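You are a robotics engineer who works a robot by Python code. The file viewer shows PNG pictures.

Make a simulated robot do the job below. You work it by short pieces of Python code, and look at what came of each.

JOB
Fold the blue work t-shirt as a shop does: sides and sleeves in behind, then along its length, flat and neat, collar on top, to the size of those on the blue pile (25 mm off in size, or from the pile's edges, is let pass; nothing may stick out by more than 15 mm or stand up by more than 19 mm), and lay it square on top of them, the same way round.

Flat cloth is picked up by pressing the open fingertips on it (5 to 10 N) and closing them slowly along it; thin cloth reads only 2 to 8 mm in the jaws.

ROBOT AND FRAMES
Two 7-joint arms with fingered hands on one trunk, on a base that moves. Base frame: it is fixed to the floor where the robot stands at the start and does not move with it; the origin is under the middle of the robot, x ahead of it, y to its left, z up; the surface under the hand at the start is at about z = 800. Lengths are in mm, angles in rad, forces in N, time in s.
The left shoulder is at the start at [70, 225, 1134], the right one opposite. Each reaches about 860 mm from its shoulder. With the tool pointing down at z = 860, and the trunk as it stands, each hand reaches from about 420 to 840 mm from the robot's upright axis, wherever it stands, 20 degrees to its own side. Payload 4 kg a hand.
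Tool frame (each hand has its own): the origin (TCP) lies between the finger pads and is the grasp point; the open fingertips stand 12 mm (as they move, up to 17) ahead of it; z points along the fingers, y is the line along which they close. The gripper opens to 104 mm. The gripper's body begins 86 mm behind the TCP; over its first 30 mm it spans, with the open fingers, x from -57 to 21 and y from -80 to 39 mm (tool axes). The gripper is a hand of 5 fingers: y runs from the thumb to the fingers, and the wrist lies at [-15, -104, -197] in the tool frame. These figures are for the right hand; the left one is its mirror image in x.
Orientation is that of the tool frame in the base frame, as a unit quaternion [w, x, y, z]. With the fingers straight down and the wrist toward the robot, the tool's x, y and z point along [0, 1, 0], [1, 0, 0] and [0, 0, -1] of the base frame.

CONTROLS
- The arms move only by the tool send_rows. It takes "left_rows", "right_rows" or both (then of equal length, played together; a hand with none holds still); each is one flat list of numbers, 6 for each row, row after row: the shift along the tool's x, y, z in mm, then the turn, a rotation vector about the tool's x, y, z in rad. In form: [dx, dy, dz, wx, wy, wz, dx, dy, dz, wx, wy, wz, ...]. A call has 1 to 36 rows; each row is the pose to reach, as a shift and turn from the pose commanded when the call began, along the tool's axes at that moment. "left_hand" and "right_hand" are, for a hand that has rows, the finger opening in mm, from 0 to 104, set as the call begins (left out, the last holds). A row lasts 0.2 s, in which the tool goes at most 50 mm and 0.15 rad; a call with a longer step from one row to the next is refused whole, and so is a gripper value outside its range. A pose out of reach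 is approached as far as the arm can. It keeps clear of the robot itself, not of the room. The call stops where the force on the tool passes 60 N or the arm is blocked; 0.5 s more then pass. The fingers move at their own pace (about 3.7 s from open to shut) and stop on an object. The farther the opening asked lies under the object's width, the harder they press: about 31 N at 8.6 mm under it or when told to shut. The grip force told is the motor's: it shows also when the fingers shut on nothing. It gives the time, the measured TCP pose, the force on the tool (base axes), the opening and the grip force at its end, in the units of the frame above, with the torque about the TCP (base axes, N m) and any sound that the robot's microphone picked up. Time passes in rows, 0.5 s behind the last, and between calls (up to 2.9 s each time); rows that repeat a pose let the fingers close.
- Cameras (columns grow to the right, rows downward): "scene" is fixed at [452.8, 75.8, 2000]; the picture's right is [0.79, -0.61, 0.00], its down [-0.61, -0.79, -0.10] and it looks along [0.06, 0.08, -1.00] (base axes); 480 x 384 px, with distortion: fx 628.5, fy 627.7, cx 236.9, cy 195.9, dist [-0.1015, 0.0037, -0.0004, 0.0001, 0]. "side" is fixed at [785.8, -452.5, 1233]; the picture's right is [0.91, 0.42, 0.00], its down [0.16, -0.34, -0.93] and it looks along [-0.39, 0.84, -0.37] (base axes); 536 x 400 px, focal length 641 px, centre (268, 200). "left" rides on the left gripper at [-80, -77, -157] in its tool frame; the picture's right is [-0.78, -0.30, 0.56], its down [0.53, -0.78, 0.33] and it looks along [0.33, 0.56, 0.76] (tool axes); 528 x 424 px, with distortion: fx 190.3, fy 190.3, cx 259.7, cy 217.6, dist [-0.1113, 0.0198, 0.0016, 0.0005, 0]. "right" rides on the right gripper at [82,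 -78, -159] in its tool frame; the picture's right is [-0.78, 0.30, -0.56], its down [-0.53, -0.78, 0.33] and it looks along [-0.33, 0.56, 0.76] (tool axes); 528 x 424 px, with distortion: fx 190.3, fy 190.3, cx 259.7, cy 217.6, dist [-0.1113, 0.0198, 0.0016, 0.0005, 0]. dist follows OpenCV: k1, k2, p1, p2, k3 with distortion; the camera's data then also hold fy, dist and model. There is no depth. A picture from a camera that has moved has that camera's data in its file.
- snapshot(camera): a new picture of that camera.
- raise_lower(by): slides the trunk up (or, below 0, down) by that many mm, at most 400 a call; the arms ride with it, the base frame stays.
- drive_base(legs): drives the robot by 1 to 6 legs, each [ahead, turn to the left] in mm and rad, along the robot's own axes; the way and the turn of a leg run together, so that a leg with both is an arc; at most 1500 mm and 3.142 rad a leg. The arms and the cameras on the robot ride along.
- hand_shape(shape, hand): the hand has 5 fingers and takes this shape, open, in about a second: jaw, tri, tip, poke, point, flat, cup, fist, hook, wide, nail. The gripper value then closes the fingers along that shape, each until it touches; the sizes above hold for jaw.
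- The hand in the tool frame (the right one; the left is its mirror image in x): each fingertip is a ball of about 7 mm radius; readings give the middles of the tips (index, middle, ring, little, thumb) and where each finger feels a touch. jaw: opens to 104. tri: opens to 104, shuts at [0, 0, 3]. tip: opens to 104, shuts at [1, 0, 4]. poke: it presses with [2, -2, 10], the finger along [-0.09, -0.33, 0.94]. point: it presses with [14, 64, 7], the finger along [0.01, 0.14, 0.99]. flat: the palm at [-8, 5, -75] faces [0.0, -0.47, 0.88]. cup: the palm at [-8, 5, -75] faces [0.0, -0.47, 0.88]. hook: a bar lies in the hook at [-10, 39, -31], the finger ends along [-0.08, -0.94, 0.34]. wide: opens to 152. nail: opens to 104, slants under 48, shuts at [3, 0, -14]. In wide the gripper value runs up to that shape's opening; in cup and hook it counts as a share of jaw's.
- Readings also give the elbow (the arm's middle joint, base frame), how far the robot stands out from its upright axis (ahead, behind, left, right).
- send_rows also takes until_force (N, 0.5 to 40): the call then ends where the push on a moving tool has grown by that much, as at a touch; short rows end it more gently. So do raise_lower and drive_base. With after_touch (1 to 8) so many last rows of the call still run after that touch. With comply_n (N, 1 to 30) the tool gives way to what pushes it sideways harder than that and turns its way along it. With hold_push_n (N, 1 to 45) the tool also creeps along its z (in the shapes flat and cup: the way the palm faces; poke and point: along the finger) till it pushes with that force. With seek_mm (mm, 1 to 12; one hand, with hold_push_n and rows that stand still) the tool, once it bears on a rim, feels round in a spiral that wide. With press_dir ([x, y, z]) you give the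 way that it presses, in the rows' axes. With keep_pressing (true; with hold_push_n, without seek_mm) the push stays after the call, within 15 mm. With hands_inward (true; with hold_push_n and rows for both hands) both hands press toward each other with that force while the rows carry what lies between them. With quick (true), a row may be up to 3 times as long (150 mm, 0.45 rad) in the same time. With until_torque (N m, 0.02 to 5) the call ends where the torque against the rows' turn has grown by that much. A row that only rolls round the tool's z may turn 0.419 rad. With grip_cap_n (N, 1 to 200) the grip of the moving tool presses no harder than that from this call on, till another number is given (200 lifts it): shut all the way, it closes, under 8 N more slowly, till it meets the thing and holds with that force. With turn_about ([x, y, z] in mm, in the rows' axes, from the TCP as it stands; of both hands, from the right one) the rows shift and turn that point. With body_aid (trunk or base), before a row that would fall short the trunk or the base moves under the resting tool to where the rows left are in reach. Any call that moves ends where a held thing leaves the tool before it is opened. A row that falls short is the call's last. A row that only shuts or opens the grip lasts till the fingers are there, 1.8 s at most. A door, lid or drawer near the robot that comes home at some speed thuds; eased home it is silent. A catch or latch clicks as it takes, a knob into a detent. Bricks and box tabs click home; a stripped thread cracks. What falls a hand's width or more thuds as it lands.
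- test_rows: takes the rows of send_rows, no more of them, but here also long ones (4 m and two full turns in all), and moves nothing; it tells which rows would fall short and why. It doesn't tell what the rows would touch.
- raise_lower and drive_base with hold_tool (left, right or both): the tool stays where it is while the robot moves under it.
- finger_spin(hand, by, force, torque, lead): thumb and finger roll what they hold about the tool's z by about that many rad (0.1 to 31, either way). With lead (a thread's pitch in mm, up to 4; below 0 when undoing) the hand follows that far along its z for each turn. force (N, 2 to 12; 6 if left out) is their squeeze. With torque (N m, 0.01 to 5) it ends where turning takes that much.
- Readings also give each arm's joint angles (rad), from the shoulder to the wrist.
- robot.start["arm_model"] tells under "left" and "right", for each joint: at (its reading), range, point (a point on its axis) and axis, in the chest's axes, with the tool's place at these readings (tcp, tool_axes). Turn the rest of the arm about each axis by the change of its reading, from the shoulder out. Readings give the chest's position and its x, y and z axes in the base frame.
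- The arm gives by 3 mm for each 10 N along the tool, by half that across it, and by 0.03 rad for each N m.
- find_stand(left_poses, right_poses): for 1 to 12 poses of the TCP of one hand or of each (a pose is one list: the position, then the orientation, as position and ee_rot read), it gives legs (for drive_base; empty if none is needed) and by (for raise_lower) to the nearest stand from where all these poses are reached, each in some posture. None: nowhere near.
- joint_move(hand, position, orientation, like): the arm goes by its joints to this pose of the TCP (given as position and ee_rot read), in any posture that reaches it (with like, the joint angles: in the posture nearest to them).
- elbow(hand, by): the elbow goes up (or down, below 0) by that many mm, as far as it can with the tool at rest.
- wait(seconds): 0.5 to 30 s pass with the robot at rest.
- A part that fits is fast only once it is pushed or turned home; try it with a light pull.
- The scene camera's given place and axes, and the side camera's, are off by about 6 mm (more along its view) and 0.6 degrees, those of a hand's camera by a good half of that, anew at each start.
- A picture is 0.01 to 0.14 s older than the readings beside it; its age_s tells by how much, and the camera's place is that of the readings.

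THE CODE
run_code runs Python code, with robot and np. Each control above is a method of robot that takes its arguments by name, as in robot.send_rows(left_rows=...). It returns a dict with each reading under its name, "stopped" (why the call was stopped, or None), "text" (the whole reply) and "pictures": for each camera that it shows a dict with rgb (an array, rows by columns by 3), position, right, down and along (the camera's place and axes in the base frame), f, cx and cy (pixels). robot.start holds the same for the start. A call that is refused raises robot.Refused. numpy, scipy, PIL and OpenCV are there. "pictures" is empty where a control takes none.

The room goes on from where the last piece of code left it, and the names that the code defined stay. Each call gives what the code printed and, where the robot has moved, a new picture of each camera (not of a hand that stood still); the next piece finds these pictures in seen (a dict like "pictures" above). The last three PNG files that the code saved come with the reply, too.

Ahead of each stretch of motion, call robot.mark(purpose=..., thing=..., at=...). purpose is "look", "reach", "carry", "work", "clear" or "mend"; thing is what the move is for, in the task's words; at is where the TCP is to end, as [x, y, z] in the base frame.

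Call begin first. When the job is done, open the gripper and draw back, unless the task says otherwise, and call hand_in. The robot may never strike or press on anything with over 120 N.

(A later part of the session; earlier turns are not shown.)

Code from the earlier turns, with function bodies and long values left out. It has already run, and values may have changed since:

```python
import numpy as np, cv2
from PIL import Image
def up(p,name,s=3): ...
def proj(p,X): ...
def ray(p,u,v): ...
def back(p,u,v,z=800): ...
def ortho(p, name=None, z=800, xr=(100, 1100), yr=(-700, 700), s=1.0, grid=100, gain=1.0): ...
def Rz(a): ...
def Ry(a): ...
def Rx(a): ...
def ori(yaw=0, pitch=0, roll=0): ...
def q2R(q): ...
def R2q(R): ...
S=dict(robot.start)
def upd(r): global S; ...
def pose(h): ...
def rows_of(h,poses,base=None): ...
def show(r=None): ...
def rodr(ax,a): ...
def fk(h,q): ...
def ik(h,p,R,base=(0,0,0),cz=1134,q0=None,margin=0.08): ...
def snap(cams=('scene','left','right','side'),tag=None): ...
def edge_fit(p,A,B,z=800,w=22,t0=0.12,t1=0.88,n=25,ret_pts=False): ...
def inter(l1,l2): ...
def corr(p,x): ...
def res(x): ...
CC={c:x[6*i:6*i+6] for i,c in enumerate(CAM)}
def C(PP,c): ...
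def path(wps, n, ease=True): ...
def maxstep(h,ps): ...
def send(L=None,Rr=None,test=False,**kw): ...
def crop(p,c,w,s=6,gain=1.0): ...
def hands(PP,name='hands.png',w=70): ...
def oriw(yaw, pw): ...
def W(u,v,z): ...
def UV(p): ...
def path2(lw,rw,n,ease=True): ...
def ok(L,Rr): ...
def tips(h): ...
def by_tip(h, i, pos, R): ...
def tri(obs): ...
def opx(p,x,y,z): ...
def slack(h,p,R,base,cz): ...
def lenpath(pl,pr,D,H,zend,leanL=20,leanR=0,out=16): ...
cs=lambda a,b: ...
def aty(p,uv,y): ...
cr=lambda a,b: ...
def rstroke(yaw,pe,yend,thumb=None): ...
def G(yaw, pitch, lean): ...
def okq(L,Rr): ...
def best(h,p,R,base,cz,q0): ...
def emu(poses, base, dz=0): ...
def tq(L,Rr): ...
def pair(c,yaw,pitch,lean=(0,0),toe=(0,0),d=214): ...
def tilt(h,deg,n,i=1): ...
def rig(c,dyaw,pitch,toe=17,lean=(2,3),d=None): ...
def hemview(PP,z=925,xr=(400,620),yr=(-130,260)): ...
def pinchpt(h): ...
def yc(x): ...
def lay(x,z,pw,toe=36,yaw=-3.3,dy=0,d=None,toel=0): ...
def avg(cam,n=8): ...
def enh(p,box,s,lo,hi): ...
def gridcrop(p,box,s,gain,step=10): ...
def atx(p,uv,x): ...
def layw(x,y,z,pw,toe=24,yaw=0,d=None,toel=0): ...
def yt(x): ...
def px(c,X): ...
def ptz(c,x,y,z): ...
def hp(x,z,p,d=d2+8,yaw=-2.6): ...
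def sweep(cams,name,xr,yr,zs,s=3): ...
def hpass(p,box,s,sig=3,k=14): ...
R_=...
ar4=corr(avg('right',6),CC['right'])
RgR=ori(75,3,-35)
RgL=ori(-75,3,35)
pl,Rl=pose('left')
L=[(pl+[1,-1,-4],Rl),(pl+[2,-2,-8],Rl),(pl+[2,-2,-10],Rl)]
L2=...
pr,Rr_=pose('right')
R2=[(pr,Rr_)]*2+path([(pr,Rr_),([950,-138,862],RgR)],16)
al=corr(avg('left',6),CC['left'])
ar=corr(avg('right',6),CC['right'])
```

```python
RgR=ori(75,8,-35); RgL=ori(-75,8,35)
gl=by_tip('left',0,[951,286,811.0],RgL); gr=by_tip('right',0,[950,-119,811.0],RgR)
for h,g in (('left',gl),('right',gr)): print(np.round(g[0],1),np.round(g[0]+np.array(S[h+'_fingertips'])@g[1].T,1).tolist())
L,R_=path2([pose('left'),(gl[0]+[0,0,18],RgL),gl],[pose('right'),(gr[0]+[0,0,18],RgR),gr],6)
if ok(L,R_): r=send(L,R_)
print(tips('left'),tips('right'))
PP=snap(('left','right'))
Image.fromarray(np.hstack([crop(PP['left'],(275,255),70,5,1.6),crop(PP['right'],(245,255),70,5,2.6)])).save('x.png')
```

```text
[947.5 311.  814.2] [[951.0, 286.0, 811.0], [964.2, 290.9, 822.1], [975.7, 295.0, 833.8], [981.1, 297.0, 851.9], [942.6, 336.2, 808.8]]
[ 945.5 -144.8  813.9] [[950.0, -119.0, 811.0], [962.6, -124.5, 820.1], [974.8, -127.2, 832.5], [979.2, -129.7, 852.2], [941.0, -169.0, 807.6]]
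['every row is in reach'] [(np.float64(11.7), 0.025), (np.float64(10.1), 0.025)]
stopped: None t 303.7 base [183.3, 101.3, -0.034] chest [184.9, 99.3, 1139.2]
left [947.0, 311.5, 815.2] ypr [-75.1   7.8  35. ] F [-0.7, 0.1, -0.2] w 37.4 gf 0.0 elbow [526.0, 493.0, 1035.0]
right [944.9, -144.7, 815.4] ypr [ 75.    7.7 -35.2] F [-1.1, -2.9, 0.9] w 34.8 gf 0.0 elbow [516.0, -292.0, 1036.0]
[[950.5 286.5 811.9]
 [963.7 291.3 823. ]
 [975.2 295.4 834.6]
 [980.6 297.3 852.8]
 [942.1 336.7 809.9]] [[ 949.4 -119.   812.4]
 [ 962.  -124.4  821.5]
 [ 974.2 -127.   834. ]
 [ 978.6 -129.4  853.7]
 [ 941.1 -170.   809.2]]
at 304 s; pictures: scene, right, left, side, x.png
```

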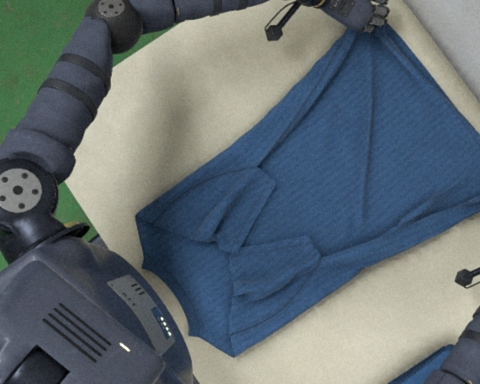

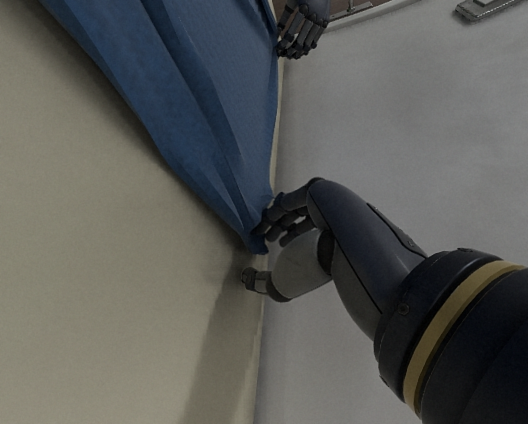

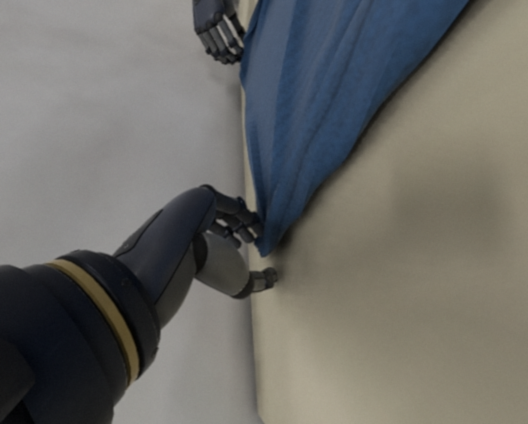

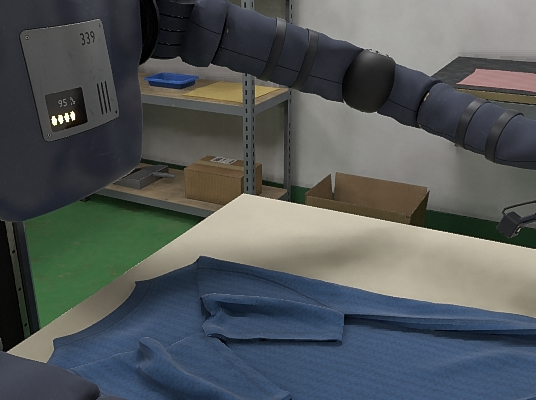

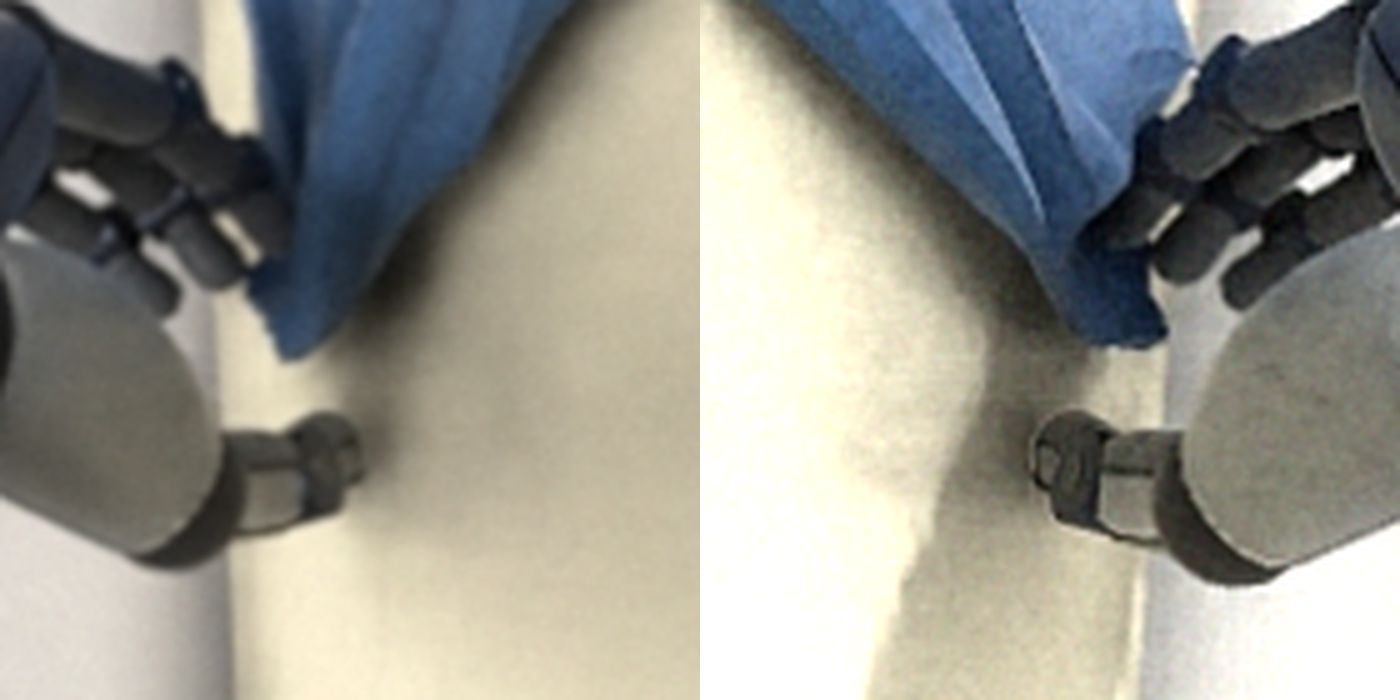

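```python
def closeon(h,d,n=7,hold=3,dz=0):
    p,R=pose(h); u=R[:,1].copy(); u[2]=0; u/=np.linalg.norm(u)
    q=p+d*u+[0,0,dz]
    return [(p+(q-p)*k/n,R) for k in range(1,n+1)]+[(q,R)]*hold
L=closeon('left',16,dz=-1.5); R_=closeon('right',15,dz=-1.5)
r=send(L,R_,left_hand=0,right_hand=0)
PP=snap(('left','right'))
Image.fromarray(np.hstack([crop(PP['left'],(275,255),70,5,1.6),crop(PP['right'],(245,255),70,5,2.6)])).save('x.png')
```

```text
stopped: None t 306.2 base [183.3, 101.3, -0.034] chest [184.3, 99.2, 1139.2]
left [951.1, 295.9, 815.7] ypr [-75.    7.9  35.2] F [0.5, 0.2, 4.9] w 0.0 gf 30.6 elbow [531.0, 483.0, 1034.0]
right [949.0, -130.3, 815.1] ypr [ 75.    7.8 -35.2] F [-0.7, -2.9, 1.9] w 0.0 gf 30.8 elbow [521.0, -283.0, 1035.0]
at 306 s; pictures: scene, right, left, side, x.png
```

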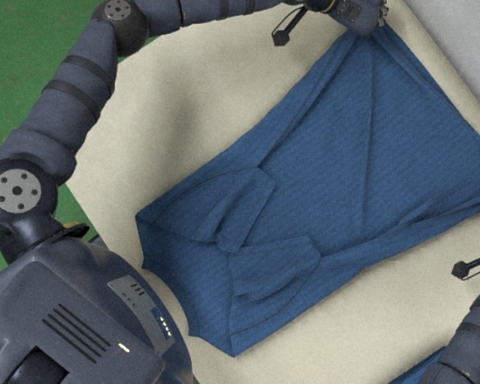

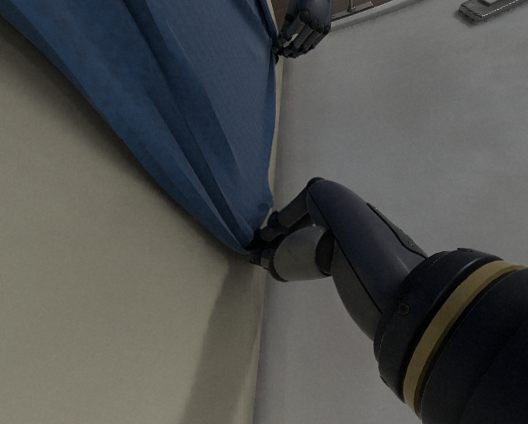

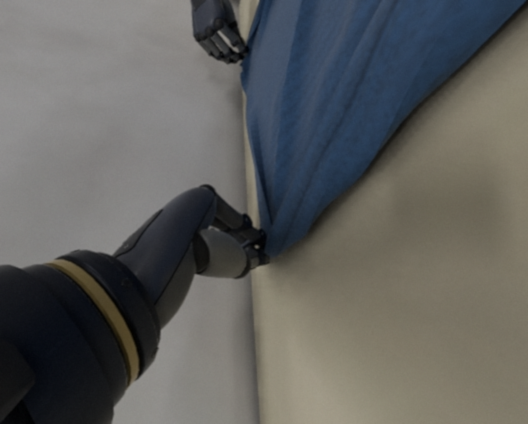

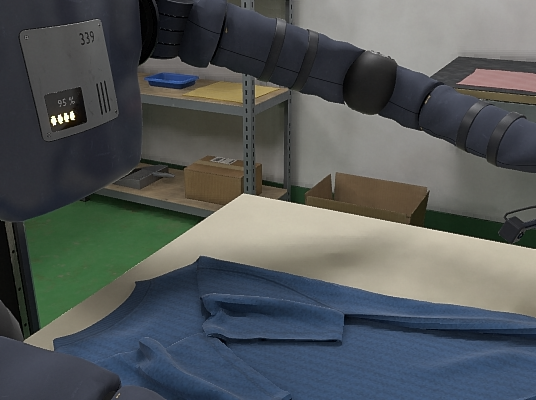

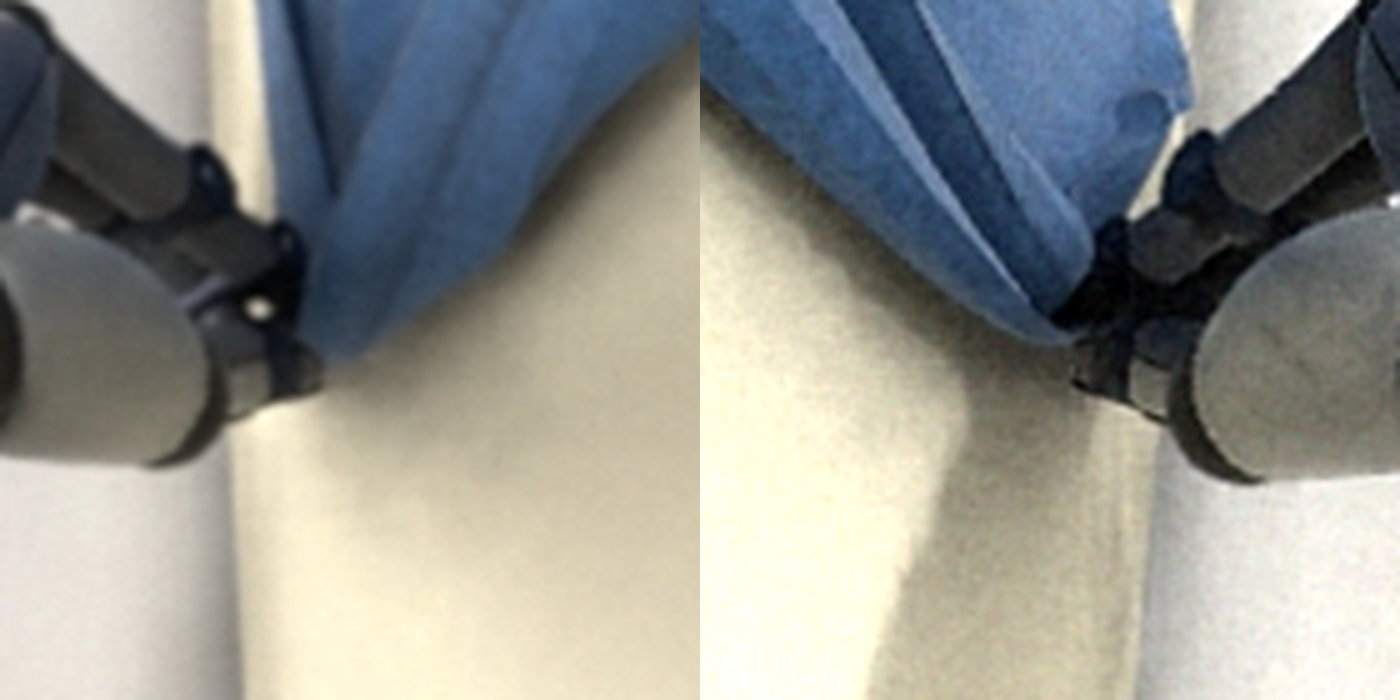

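```python
robot.mark(purpose='work',thing='sides of the blue t-shirt',at=[957,152,832])
pl,Rl=pose('left'); pr,Rr_=pose('right')
cy=83.5
def arcw(sg,p0,R0_):
    yw=-sg*1.0
    return [(p0,R0_),([952,cy+sg*207,845],ori(-sg*76,8,sg*35)),([952,cy+sg*178,878],ori(-sg*78,6,sg*35)),([953,cy+sg*135,888],ori(-sg*80,4,sg*35)),([955,cy+sg*92,868],ori(-sg*82,2,sg*35)),([957,cy+sg*69,834],ori(-sg*84,0,sg*35))]
L,R_=path2(arcw(1,pl,Rl),arcw(-1,pr,Rr_),20)
if ok(L,R_): r=send(L,R_)
asn=corr(avg('scene',6),CC['scene'])
ortho(asn,'o.png',z=810,xr=(250,1050),yr=(-200,400),s=1.4,grid=100,gain=1.4)
PP=snap(('left','right'))
Image.fromarray(np.hstack([crop(PP['left'],(330,200),130,3,1.6),crop(PP['right'],(190,200),130,3,2.6)])).save('x.png')
```

```text
['every row is in reach'] [(np.float64(13.7), 0.014), (np.float64(13.7), 0.014)]
stopped: None t 310.8 base [183.3, 101.3, -0.034] chest [185.4, 99.3, 1140.0]
left [956.8, 152.1, 831.1] ypr [-84.2  -0.1  34.8] F [0.1, -0.4, 2.0] w 0.0 gf 31.3 elbow [577.0, 388.0, 1061.0]
right [957.2, 14.4, 831.6] ypr [ 84.    0.1 -34.8] F [-0.3, -2.9, -1.3] w 0.0 gf 31.4 elbow [563.0, -191.0, 1062.0]
scene noise 2.25
at 311 s; pictures: scene, right, left, side, o.png, x.png
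```

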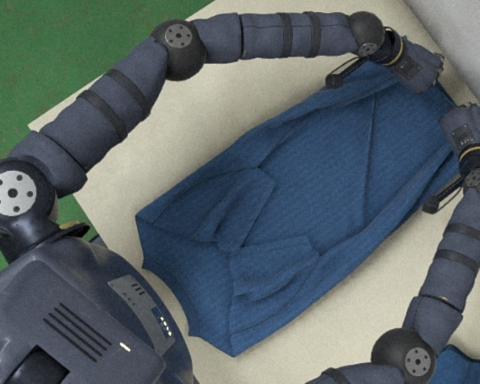

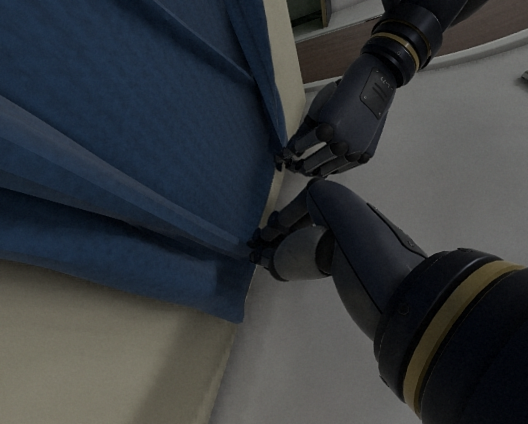

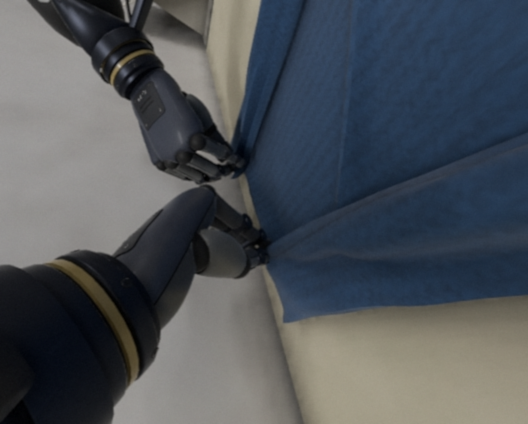

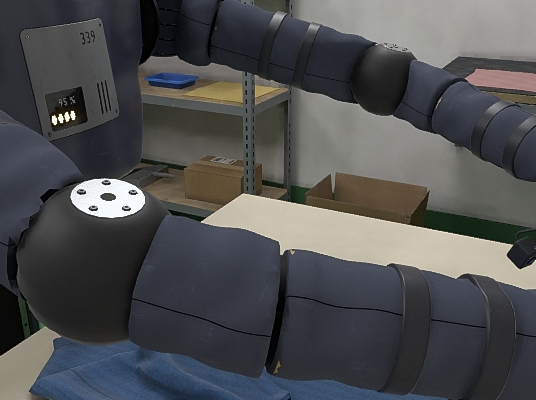

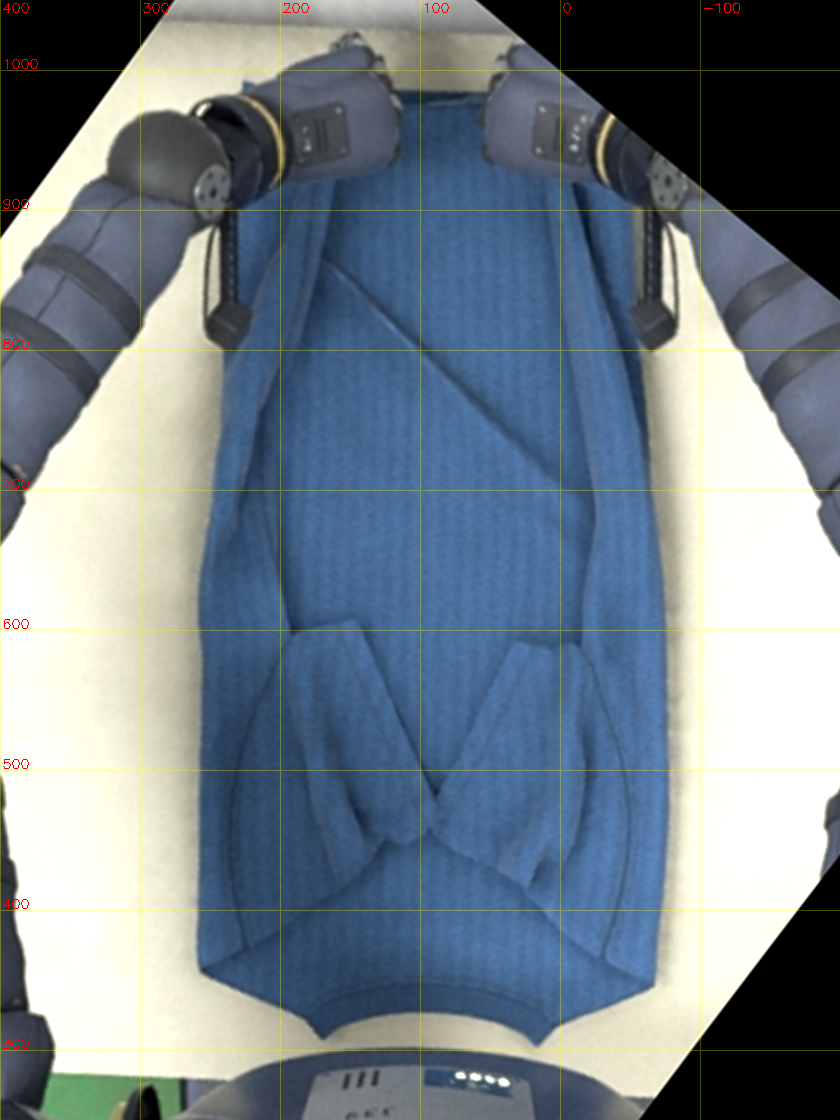

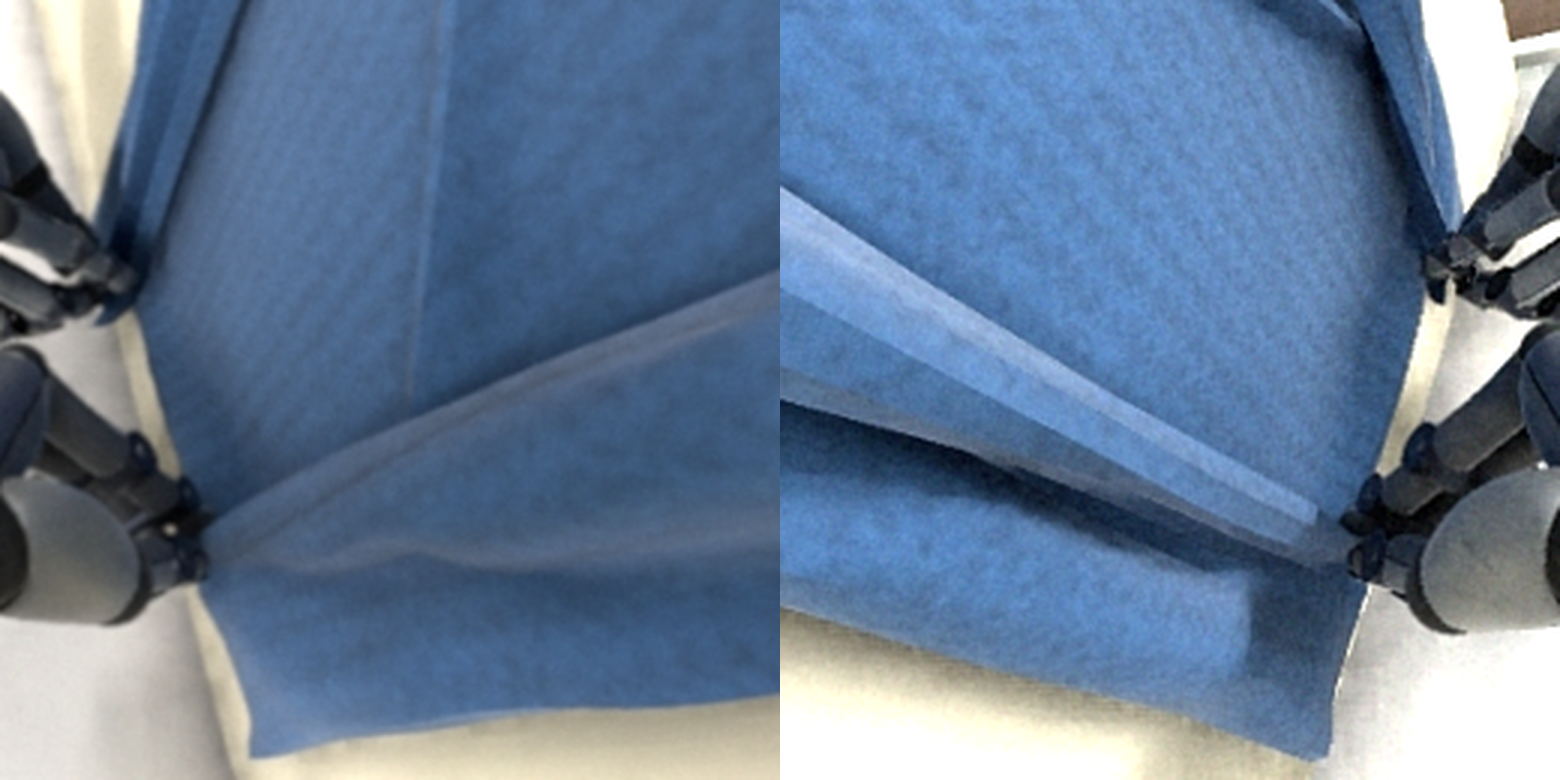

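```python
pl,Rl=pose('left'); pr,Rr_=pose('right')
L,R_=path2([(pl,Rl),([959,cy+63,821],ori(-85,12,35))],[(pr,Rr_),([959,cy-63,821],ori(85,12,-35))],4)
if ok(L,R_): r=send(L,R_)
pl,Rl=pose('left'); pr,Rr_=pose('right')
def rel(sg,p0,R0_):
    return [(p0,R0_),([959,cy+sg*57,825],ori(-sg*85,20,sg*35)),([960,cy+sg*40,828],ori(-sg*85,26,sg*35)),([955,cy+sg*42,850],ori(-sg*85,24,sg*33)),([880,cy+sg*85,885],ori(-sg*85,12,sg*22)),([745,cy+sg*125,880],ori(-sg*85,8,sg*8))]
lw,rw=rel(1,pl,Rl),rel(-1,pr,Rr_)
L1,R1=path2(lw[:3],rw[:3],7,ease=False); L2,R2=path2(lw[2:],rw[2:],13)
robot.mark(purpose='reach',thing='sides of the blue t-shirt',at=[745,208,880])
if ok(L1+L2,R1+R2): r=send(L1+L2,R1+R2,left_hand=24,right_hand=24)
asn=corr(avg('scene',6),CC['scene'])
ortho(asn,'o.png',z=810,xr=(250,1050),yr=(-200,400),s=1.4,grid=100,gain=1.4)
al=corr(avg('left',6),CC['left']); ar=corr(avg('right',6),CC['right'])
Image.fromarray(np.hstack([ortho(al,None,z=815,xr=(540,1000),yr=(80,290),s=2.6,grid=50,gain=1.9),ortho(ar,None,z=815,xr=(540,1000),yr=(-120,90),s=2.6,grid=50,gain=3.0)])).save('y.png')
```

```text
['every row is in reach'] [(np.float64(3.5), 0.063), (np.float64(3.7), 0.062)]
stopped: None t 312.0 base [183.3, 101.3, -0.034] chest [185.4, 99.2, 1140.1]
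left [959.1, 146.5, 821.4] ypr [-84.9  12.1  34.8] F [-1.2, 0.8, 2.1] w 0.0 gf 31.0 elbow [564.0, 390.0, 1023.0]
right [959.3, 19.4, 821.5] ypr [ 84.6  12.  -34.8] F [-2.0, -3.8, -0.5] w 0.0 gf 31.2 elbow [553.0, -190.0, 1028.0]
['every row is in reach'] [(np.float64(27.0), 0.074), (np.float64(27.0), 0.074)]
stopped: None t 316.5 base [183.3, 101.3, -0.034] chest [185.4, 99.2, 1137.7]
left [745.1, 208.9, 878.9] ypr [-85.    7.9   8.1] F [0.5, -1.0, -1.8] w 24.4 gf 0.2 elbow [497.0, 551.0, 1096.0]
right [745.1, -41.7, 879.5] ypr [85.4  8.1 -8.5] F [-0.5, -1.4, 0.7] w 24.1 gf 0.1 elbow [478.0, -362.0, 1095.0]
scene noise 2.26
left noise 4.18
right noise 2.63
at 316 s; pictures: scene, right, left, side, o.png, y.png
```

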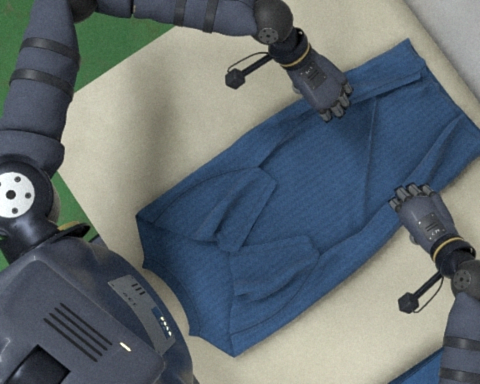

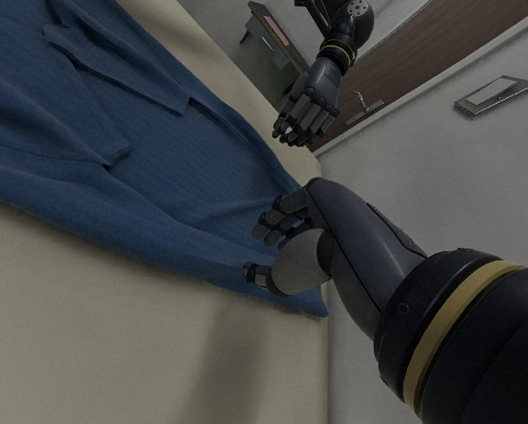

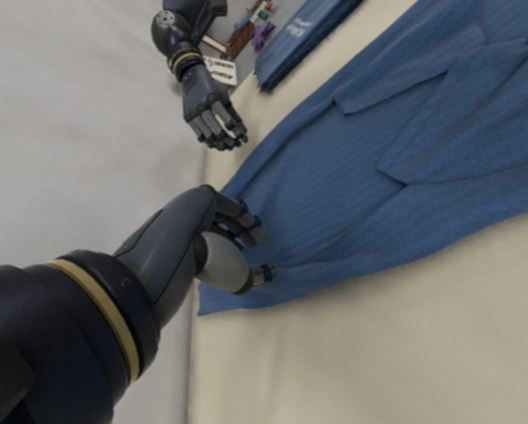

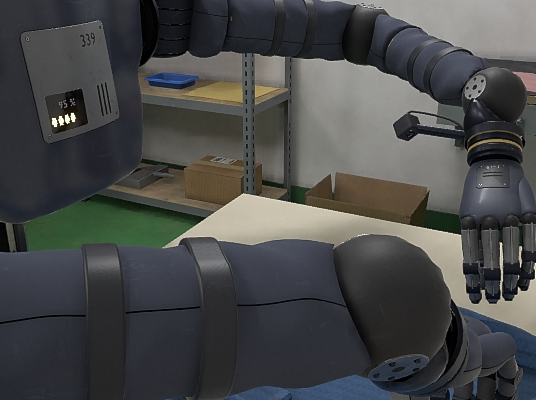

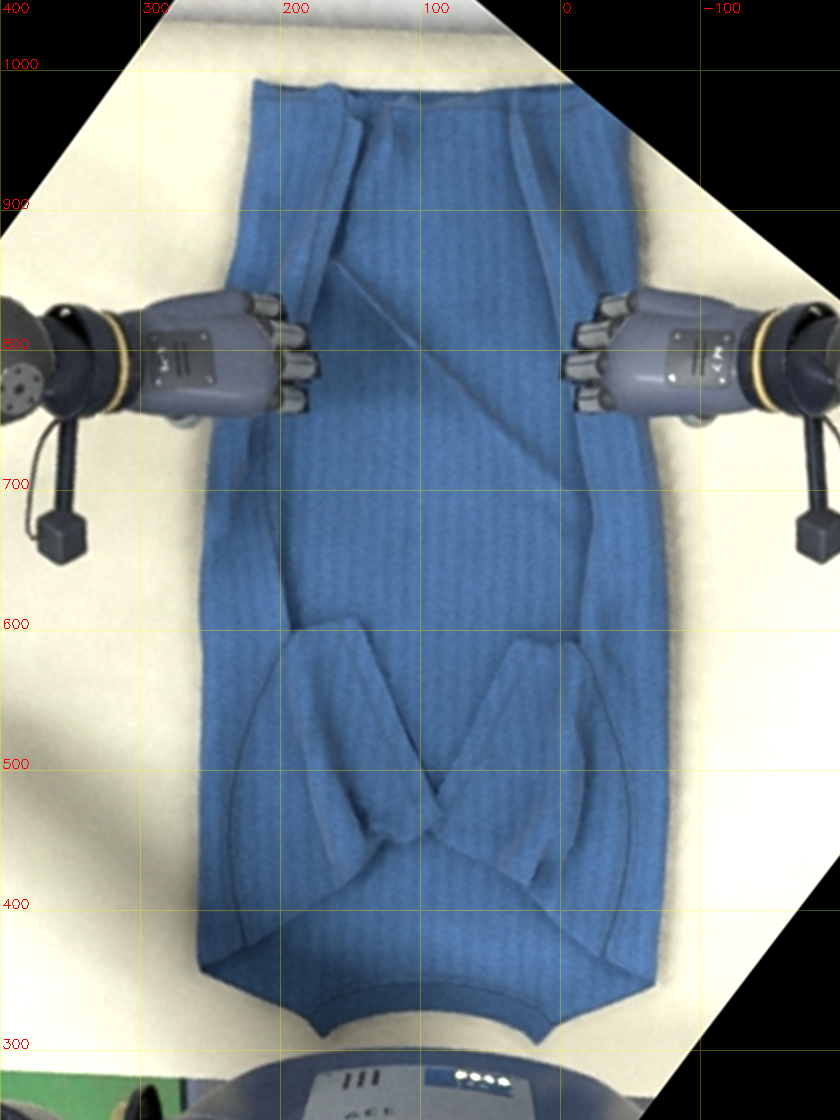

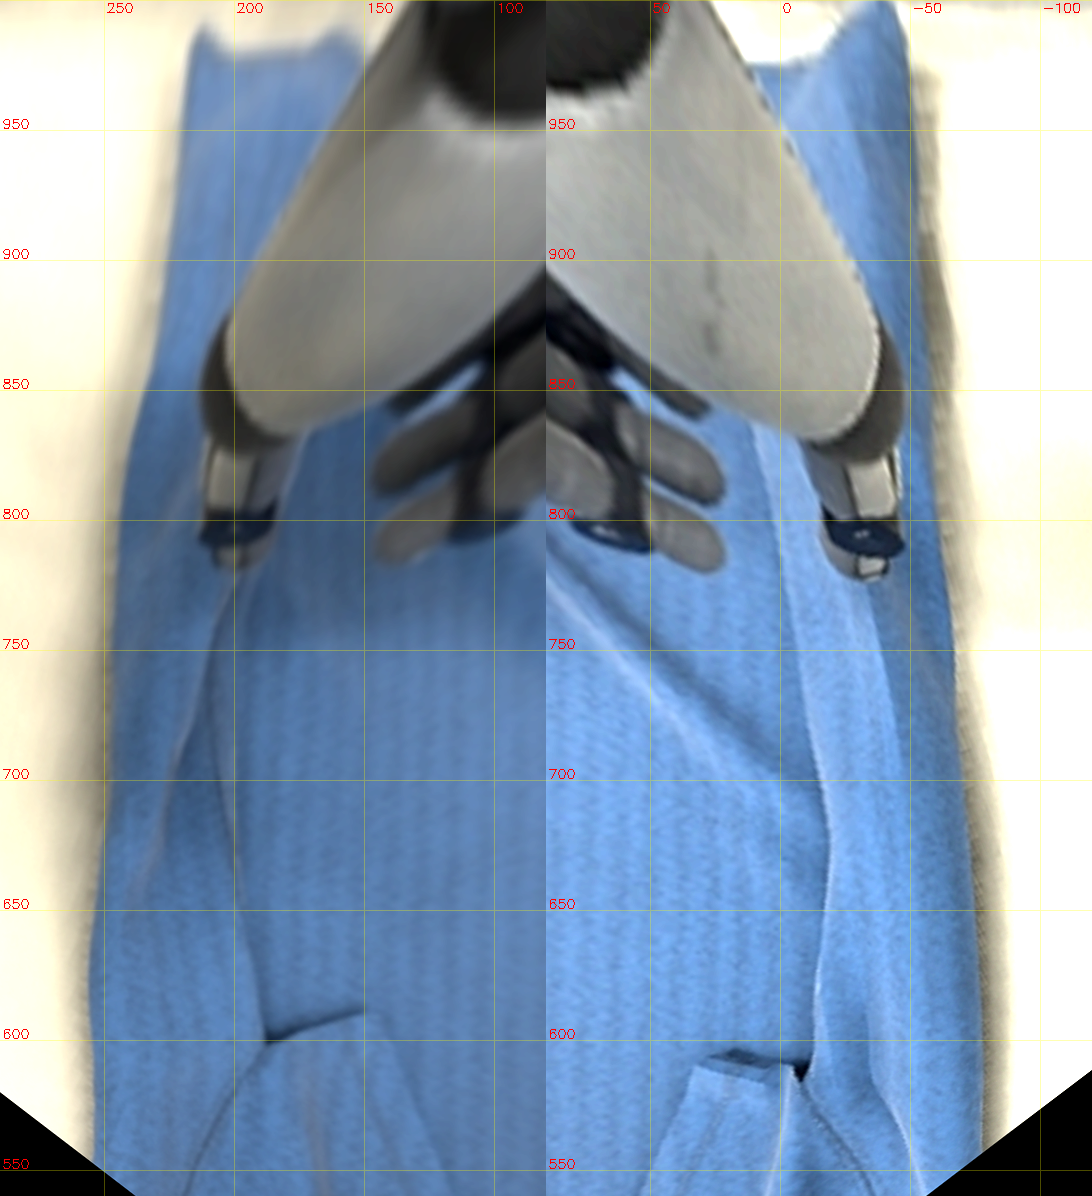

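```python
Image.fromarray(gridcrop(ar,(150,50,310,220),6,3.4)).save('x.png')
Image.fromarray(gridcrop(al,(210,50,370,220),6,2.2)).save('y.png')
# epipolar check: draw candidate edge points at several heights
for nm,pts,own,oth in (('L',[(650,197),(700,208),(750,208)],al,ar),('R',[(620,-15),(680,-18),(750,-7)],ar,al)):
    for x,y in pts:
        uv=proj(own,[x,y,815])
        print(nm,x,[ (z,np.round(back(own,*uv,z))[:2].tolist(),np.round(proj(oth,back(own,*uv,z))).tolist()) for z in (804,812,820,828)])
```

```text
L 650 [(804, [651.0, 191.0], [212.0, 124.0]), (812, [650.0, 195.0], [215.0, 119.0]), (820, [650.0, 200.0], [218.0, 115.0]), (828, [649.0, 204.0], [221.0, 111.0])]
L 700 [(804, [704.0, 203.0], [235.0, 140.0]), (812, [701.0, 207.0], [237.0, 136.0]), (820, [698.0, 210.0], [239.0, 131.0]), (828, [696.0, 214.0], [242.0, 127.0])]
L 750 [(804, [756.0, 203.0], [255.0, 158.0]), (812, [752.0, 207.0], [256.0, 153.0]), (820, [747.0, 210.0], [257.0, 148.0]), (828, [742.0, 214.0], [259.0, 144.0])]
R 620 [(804, [619.0, -9.0], [325.0, 118.0]), (812, [620.0, -13.0], [321.0, 114.0]), (820, [620.0, -18.0], [318.0, 110.0]), (828, [621.0, -23.0], [314.0, 106.0])]
R 680 [(804, [683.0, -12.0], [296.0, 142.0]), (812, [681.0, -16.0], [294.0, 137.0]), (820, [679.0, -21.0], [291.0, 133.0]), (828, [677.0, -25.0], [289.0, 128.0])]
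R 750 [(804, [757.0, -0.0], [269.0, 170.0]), (812, [752.0, -5.0], [267.0, 165.0]), (820, [747.0, -10.0], [266.0, 160.0]), (828, [742.0, -15.0], [264.0, 155.0])]
at 316 s; pictures: x.png, y.png
```

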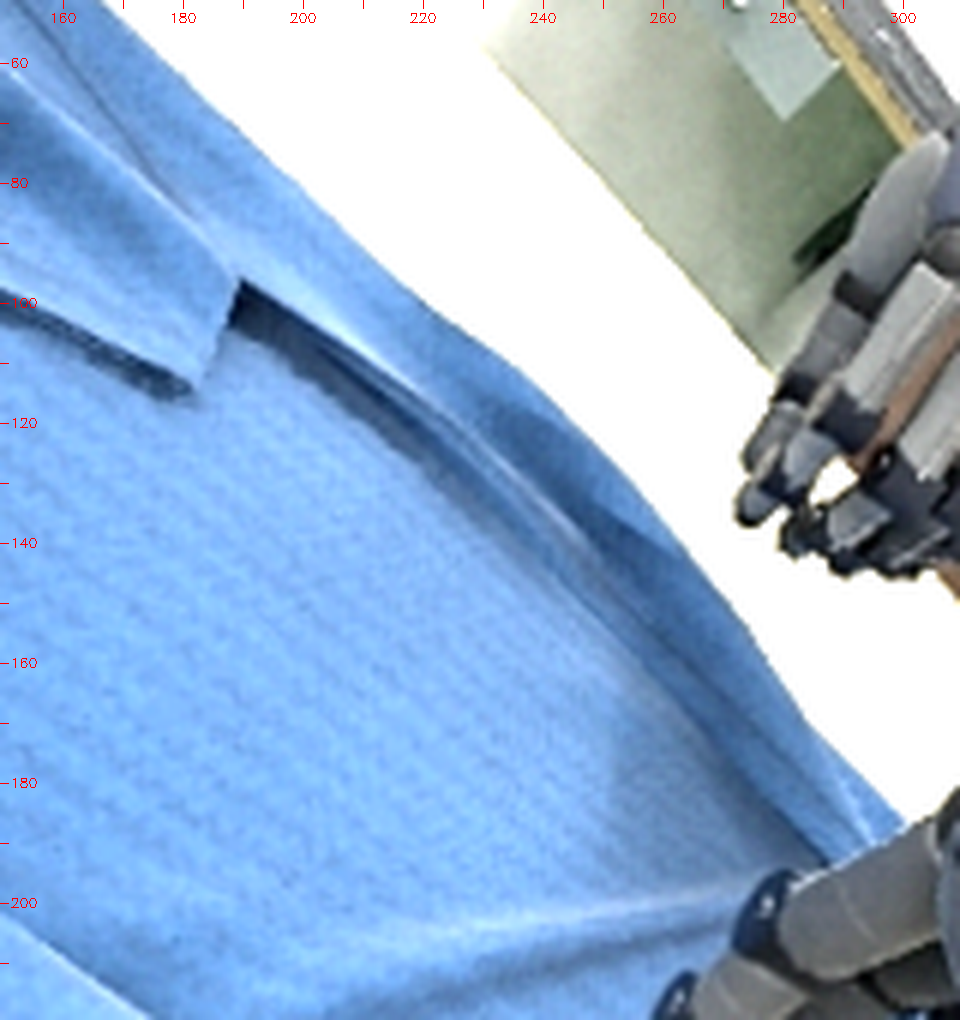

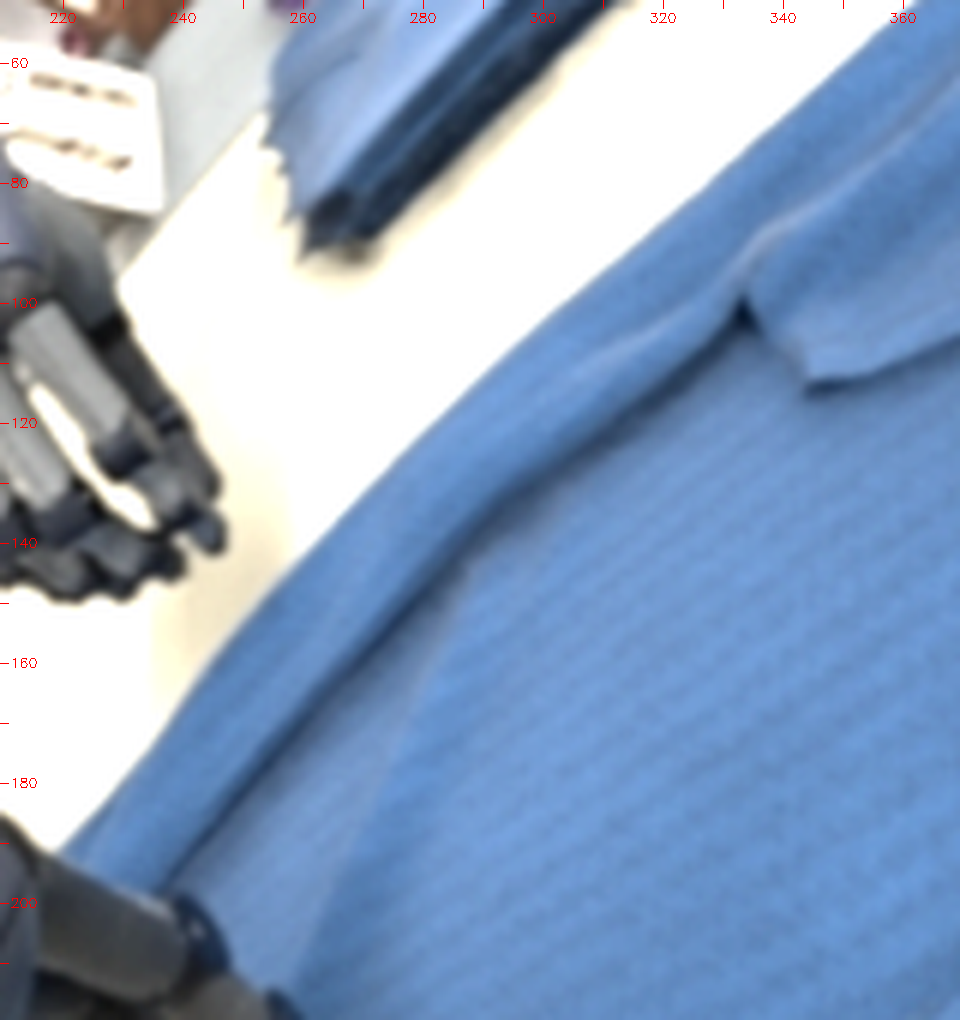

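```python
RgL=ori(-88,-14,0); RgR=ori(88,-14,0)
pl,Rl=pose('left'); pr,Rr_=pose('right')
# opening goes to 30: fingers at +22, thumb at -22 along tool y
gl=(np.array([692,211.0,821.5]),RgL); gr=(np.array([692,-24.0,821.5]),RgR)
for h,g in (('left',gl),('right',gr)):
    f=np.array(S[h+'_fingertips']); f[:4,1]+=3; f[4,1]-=3
    print(np.round(g[0]+f@g[1].T,1).tolist())
L,R_=path2([(pl,Rl),(gl[0]+[4,-2,24],RgL),gl],[(pr,Rr_),(gr[0]+[4,2,24],RgR),gr],9)
if ok(L,R_): r=send(L,R_,left_hand=30,right_hand=30)
print(tips('left'),tips('right'))
PP=snap(('left','right'))
Image.fromarray(np.hstack([crop(PP['left'],(280,240),70,5,1.7),crop(PP['right'],(240,240),70,5,2.8)])).save('x.png')
Image.fromarray(np.hstack([crop(PP['left'],(290,130),70,5,1.7),crop(PP['right'],(230,130),70,5,2.8)])).save('y.png')
```

```text
[[686.3, 190.4, 812.4], [703.5, 191.1, 811.7], [719.1, 190.4, 816.6], [734.7, 186.1, 828.8], [691.5, 233.5, 824.2]]
[[686.9, -3.7, 811.7], [703.5, -4.1, 812.5], [720.8, -3.6, 816.6], [735.2, 1.1, 827.0], [691.3, -46.9, 823.6]]
['every row is in reach'] [(np.float64(11.2), 0.074), (np.float64(11.5), 0.074)]
stopped: None t 318.7 base [183.3, 101.3, -0.034] chest [185.6, 99.1, 1140.4]
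left [692.1, 211.3, 821.4] ypr [-87.9 -13.9   0.3] F [1.3, -1.6, 0.6] w 29.3 gf 0.0 elbow [531.0, 513.0, 1112.0]
right [691.8, -24.5, 821.9] ypr [ 87.9 -14.1   0.4] F [-2.6, 0.0, 0.0] w 29.0 gf 0.1 elbow [520.0, -314.0, 1117.0]
[[687.  190.  811.7]
 [704.3 192.  812.2]
 [720.8 191.2 815.3]
 [735.1 186.7 828.3]
 [690.7 235.  824.1]] [[ 6.859e+02 -3.600e+00  8.122e+02]
 [ 7.035e+02 -4.100e+00  8.124e+02]
 [ 7.203e+02 -4.400e+00  8.155e+02]
 [ 7.353e+02  3.000e-01  8.269e+02]
 [ 6.904e+02 -4.760e+01  8.243e+02]]
at 319 s; pictures: scene, right, left, side, x.png, y.png
```

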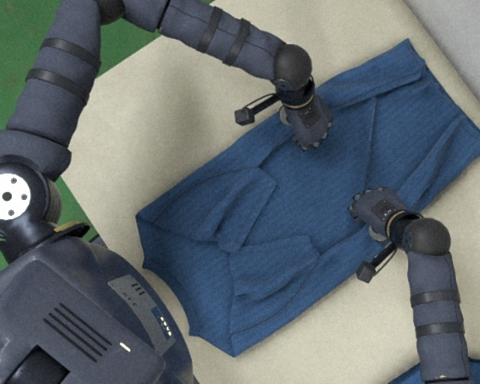

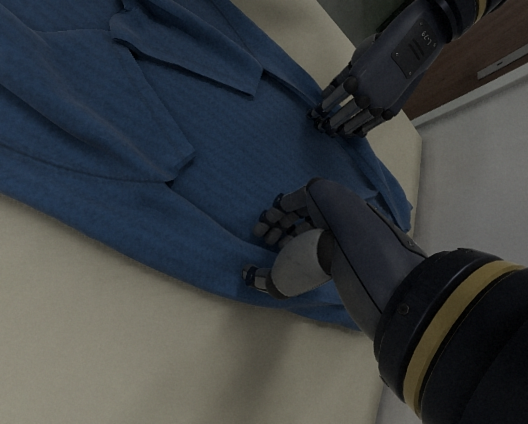

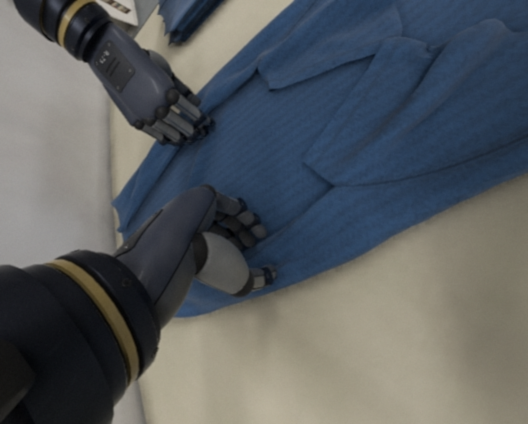

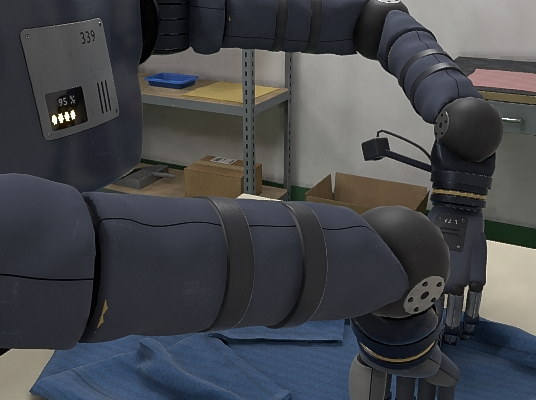

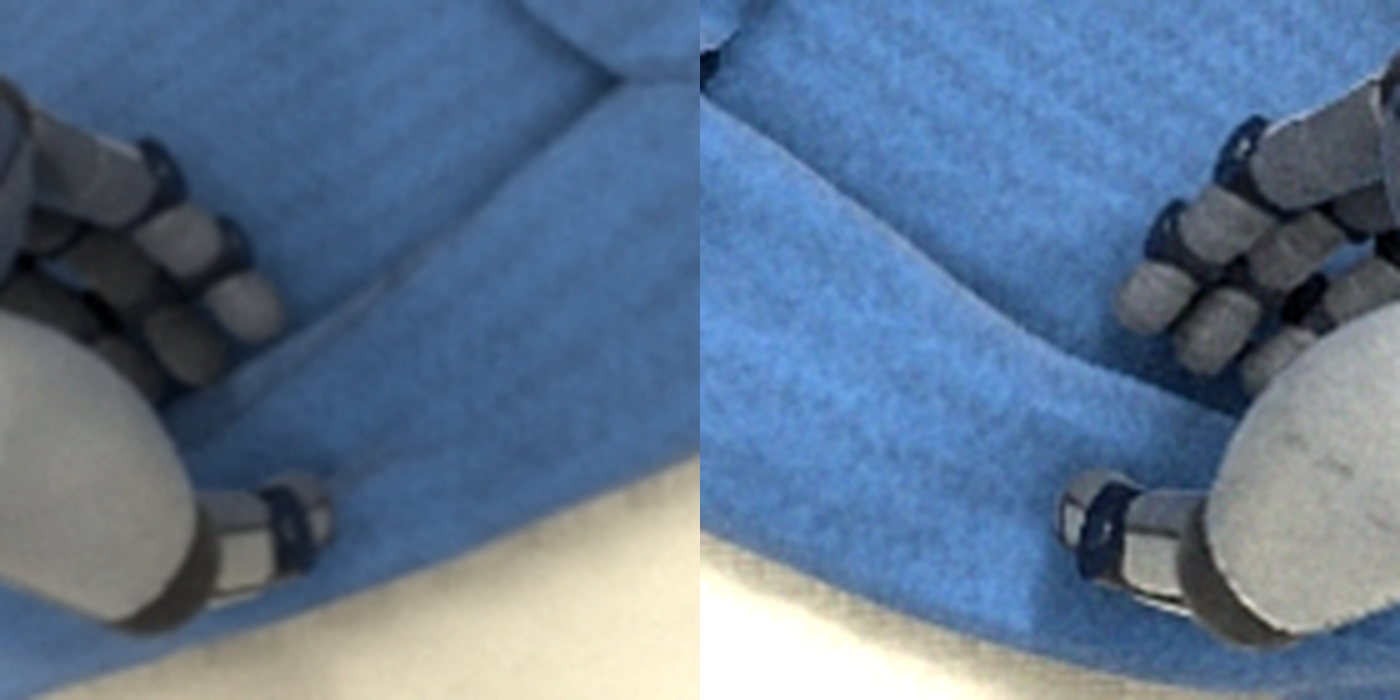

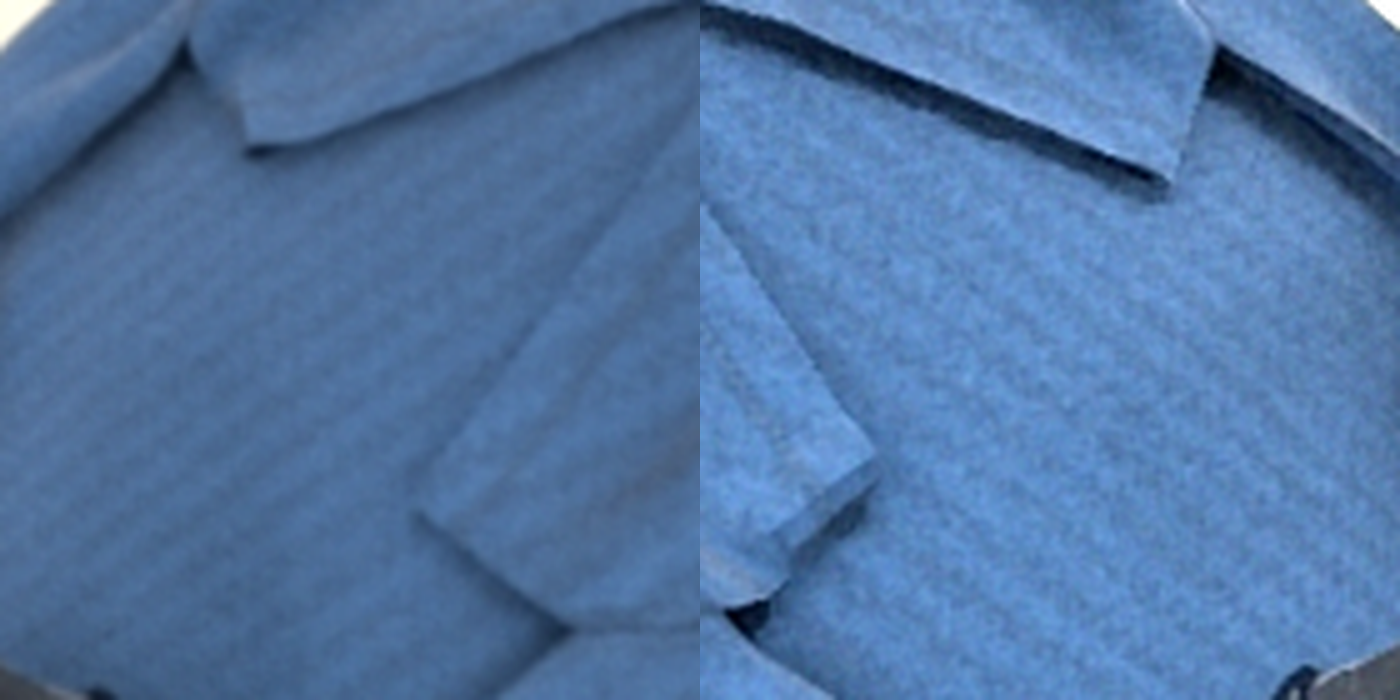

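```python
L=closeon('left',-5,n=5,hold=3,dz=-1.5); R_=closeon('right',-6,n=5,hold=3,dz=-2)
r=send(L,R_,left_hand=0,right_hand=0)
robot.mark(purpose='work',thing='sides of the blue t-shirt',at=[692,155,830])
pl,Rl=pose('left'); pr,Rr_=pose('right')
L,R_=path2([(pl,Rl),(pl+[0,-8,16],ori(-88,-11,0)),([692,88+100,848],ori(-88,-7,0))],[(pr,Rr_),(pr+[0,8,16],ori(88,-11,0)),([692,88-96,848],ori(88,-7,0))],6)
r=send(L,R_)
PP=snap(('left','right'))
Image.fromarray(np.hstack([crop(PP['left'],(290,200),120,3,1.7),crop(PP['right'],(230,200),120,3,2.8)])).save('x.png')
```

```text
stopped: None t 320.9 base [183.3, 101.3, -0.034] chest [185.2, 99.3, 1140.4]
left [691.7, 215.8, 820.5] ypr [-87.9 -13.9   0.3] F [0.3, -0.3, 1.3] w 0.0 gf 30.5 elbow [529.0, 516.0, 1112.0]
right [691.4, -29.9, 820.4] ypr [ 87.8 -14.1   0.3] F [-2.1, 0.8, -0.2] w 0.0 gf 31.4 elbow [517.0, -318.0, 1116.0]
stopped: None t 322.7 base [183.3, 101.3, -0.034] chest [185.6, 99.1, 1140.9]
left [692.0, 187.8, 848.2] ypr [-88.1  -7.1  -0.1] F [-1.1, -1.0, 0.1] w 0.0 gf 30.9 elbow [527.0, 517.0, 1111.0]
right [692.1, -8.0, 847.4] ypr [88.2 -7.1  0.1] F [-2.3, 0.6, 0.5] w 0.0 gf 30.6 elbow [513.0, -324.0, 1117.0]
at 323 s; pictures: scene, right, left, side, x.png
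```

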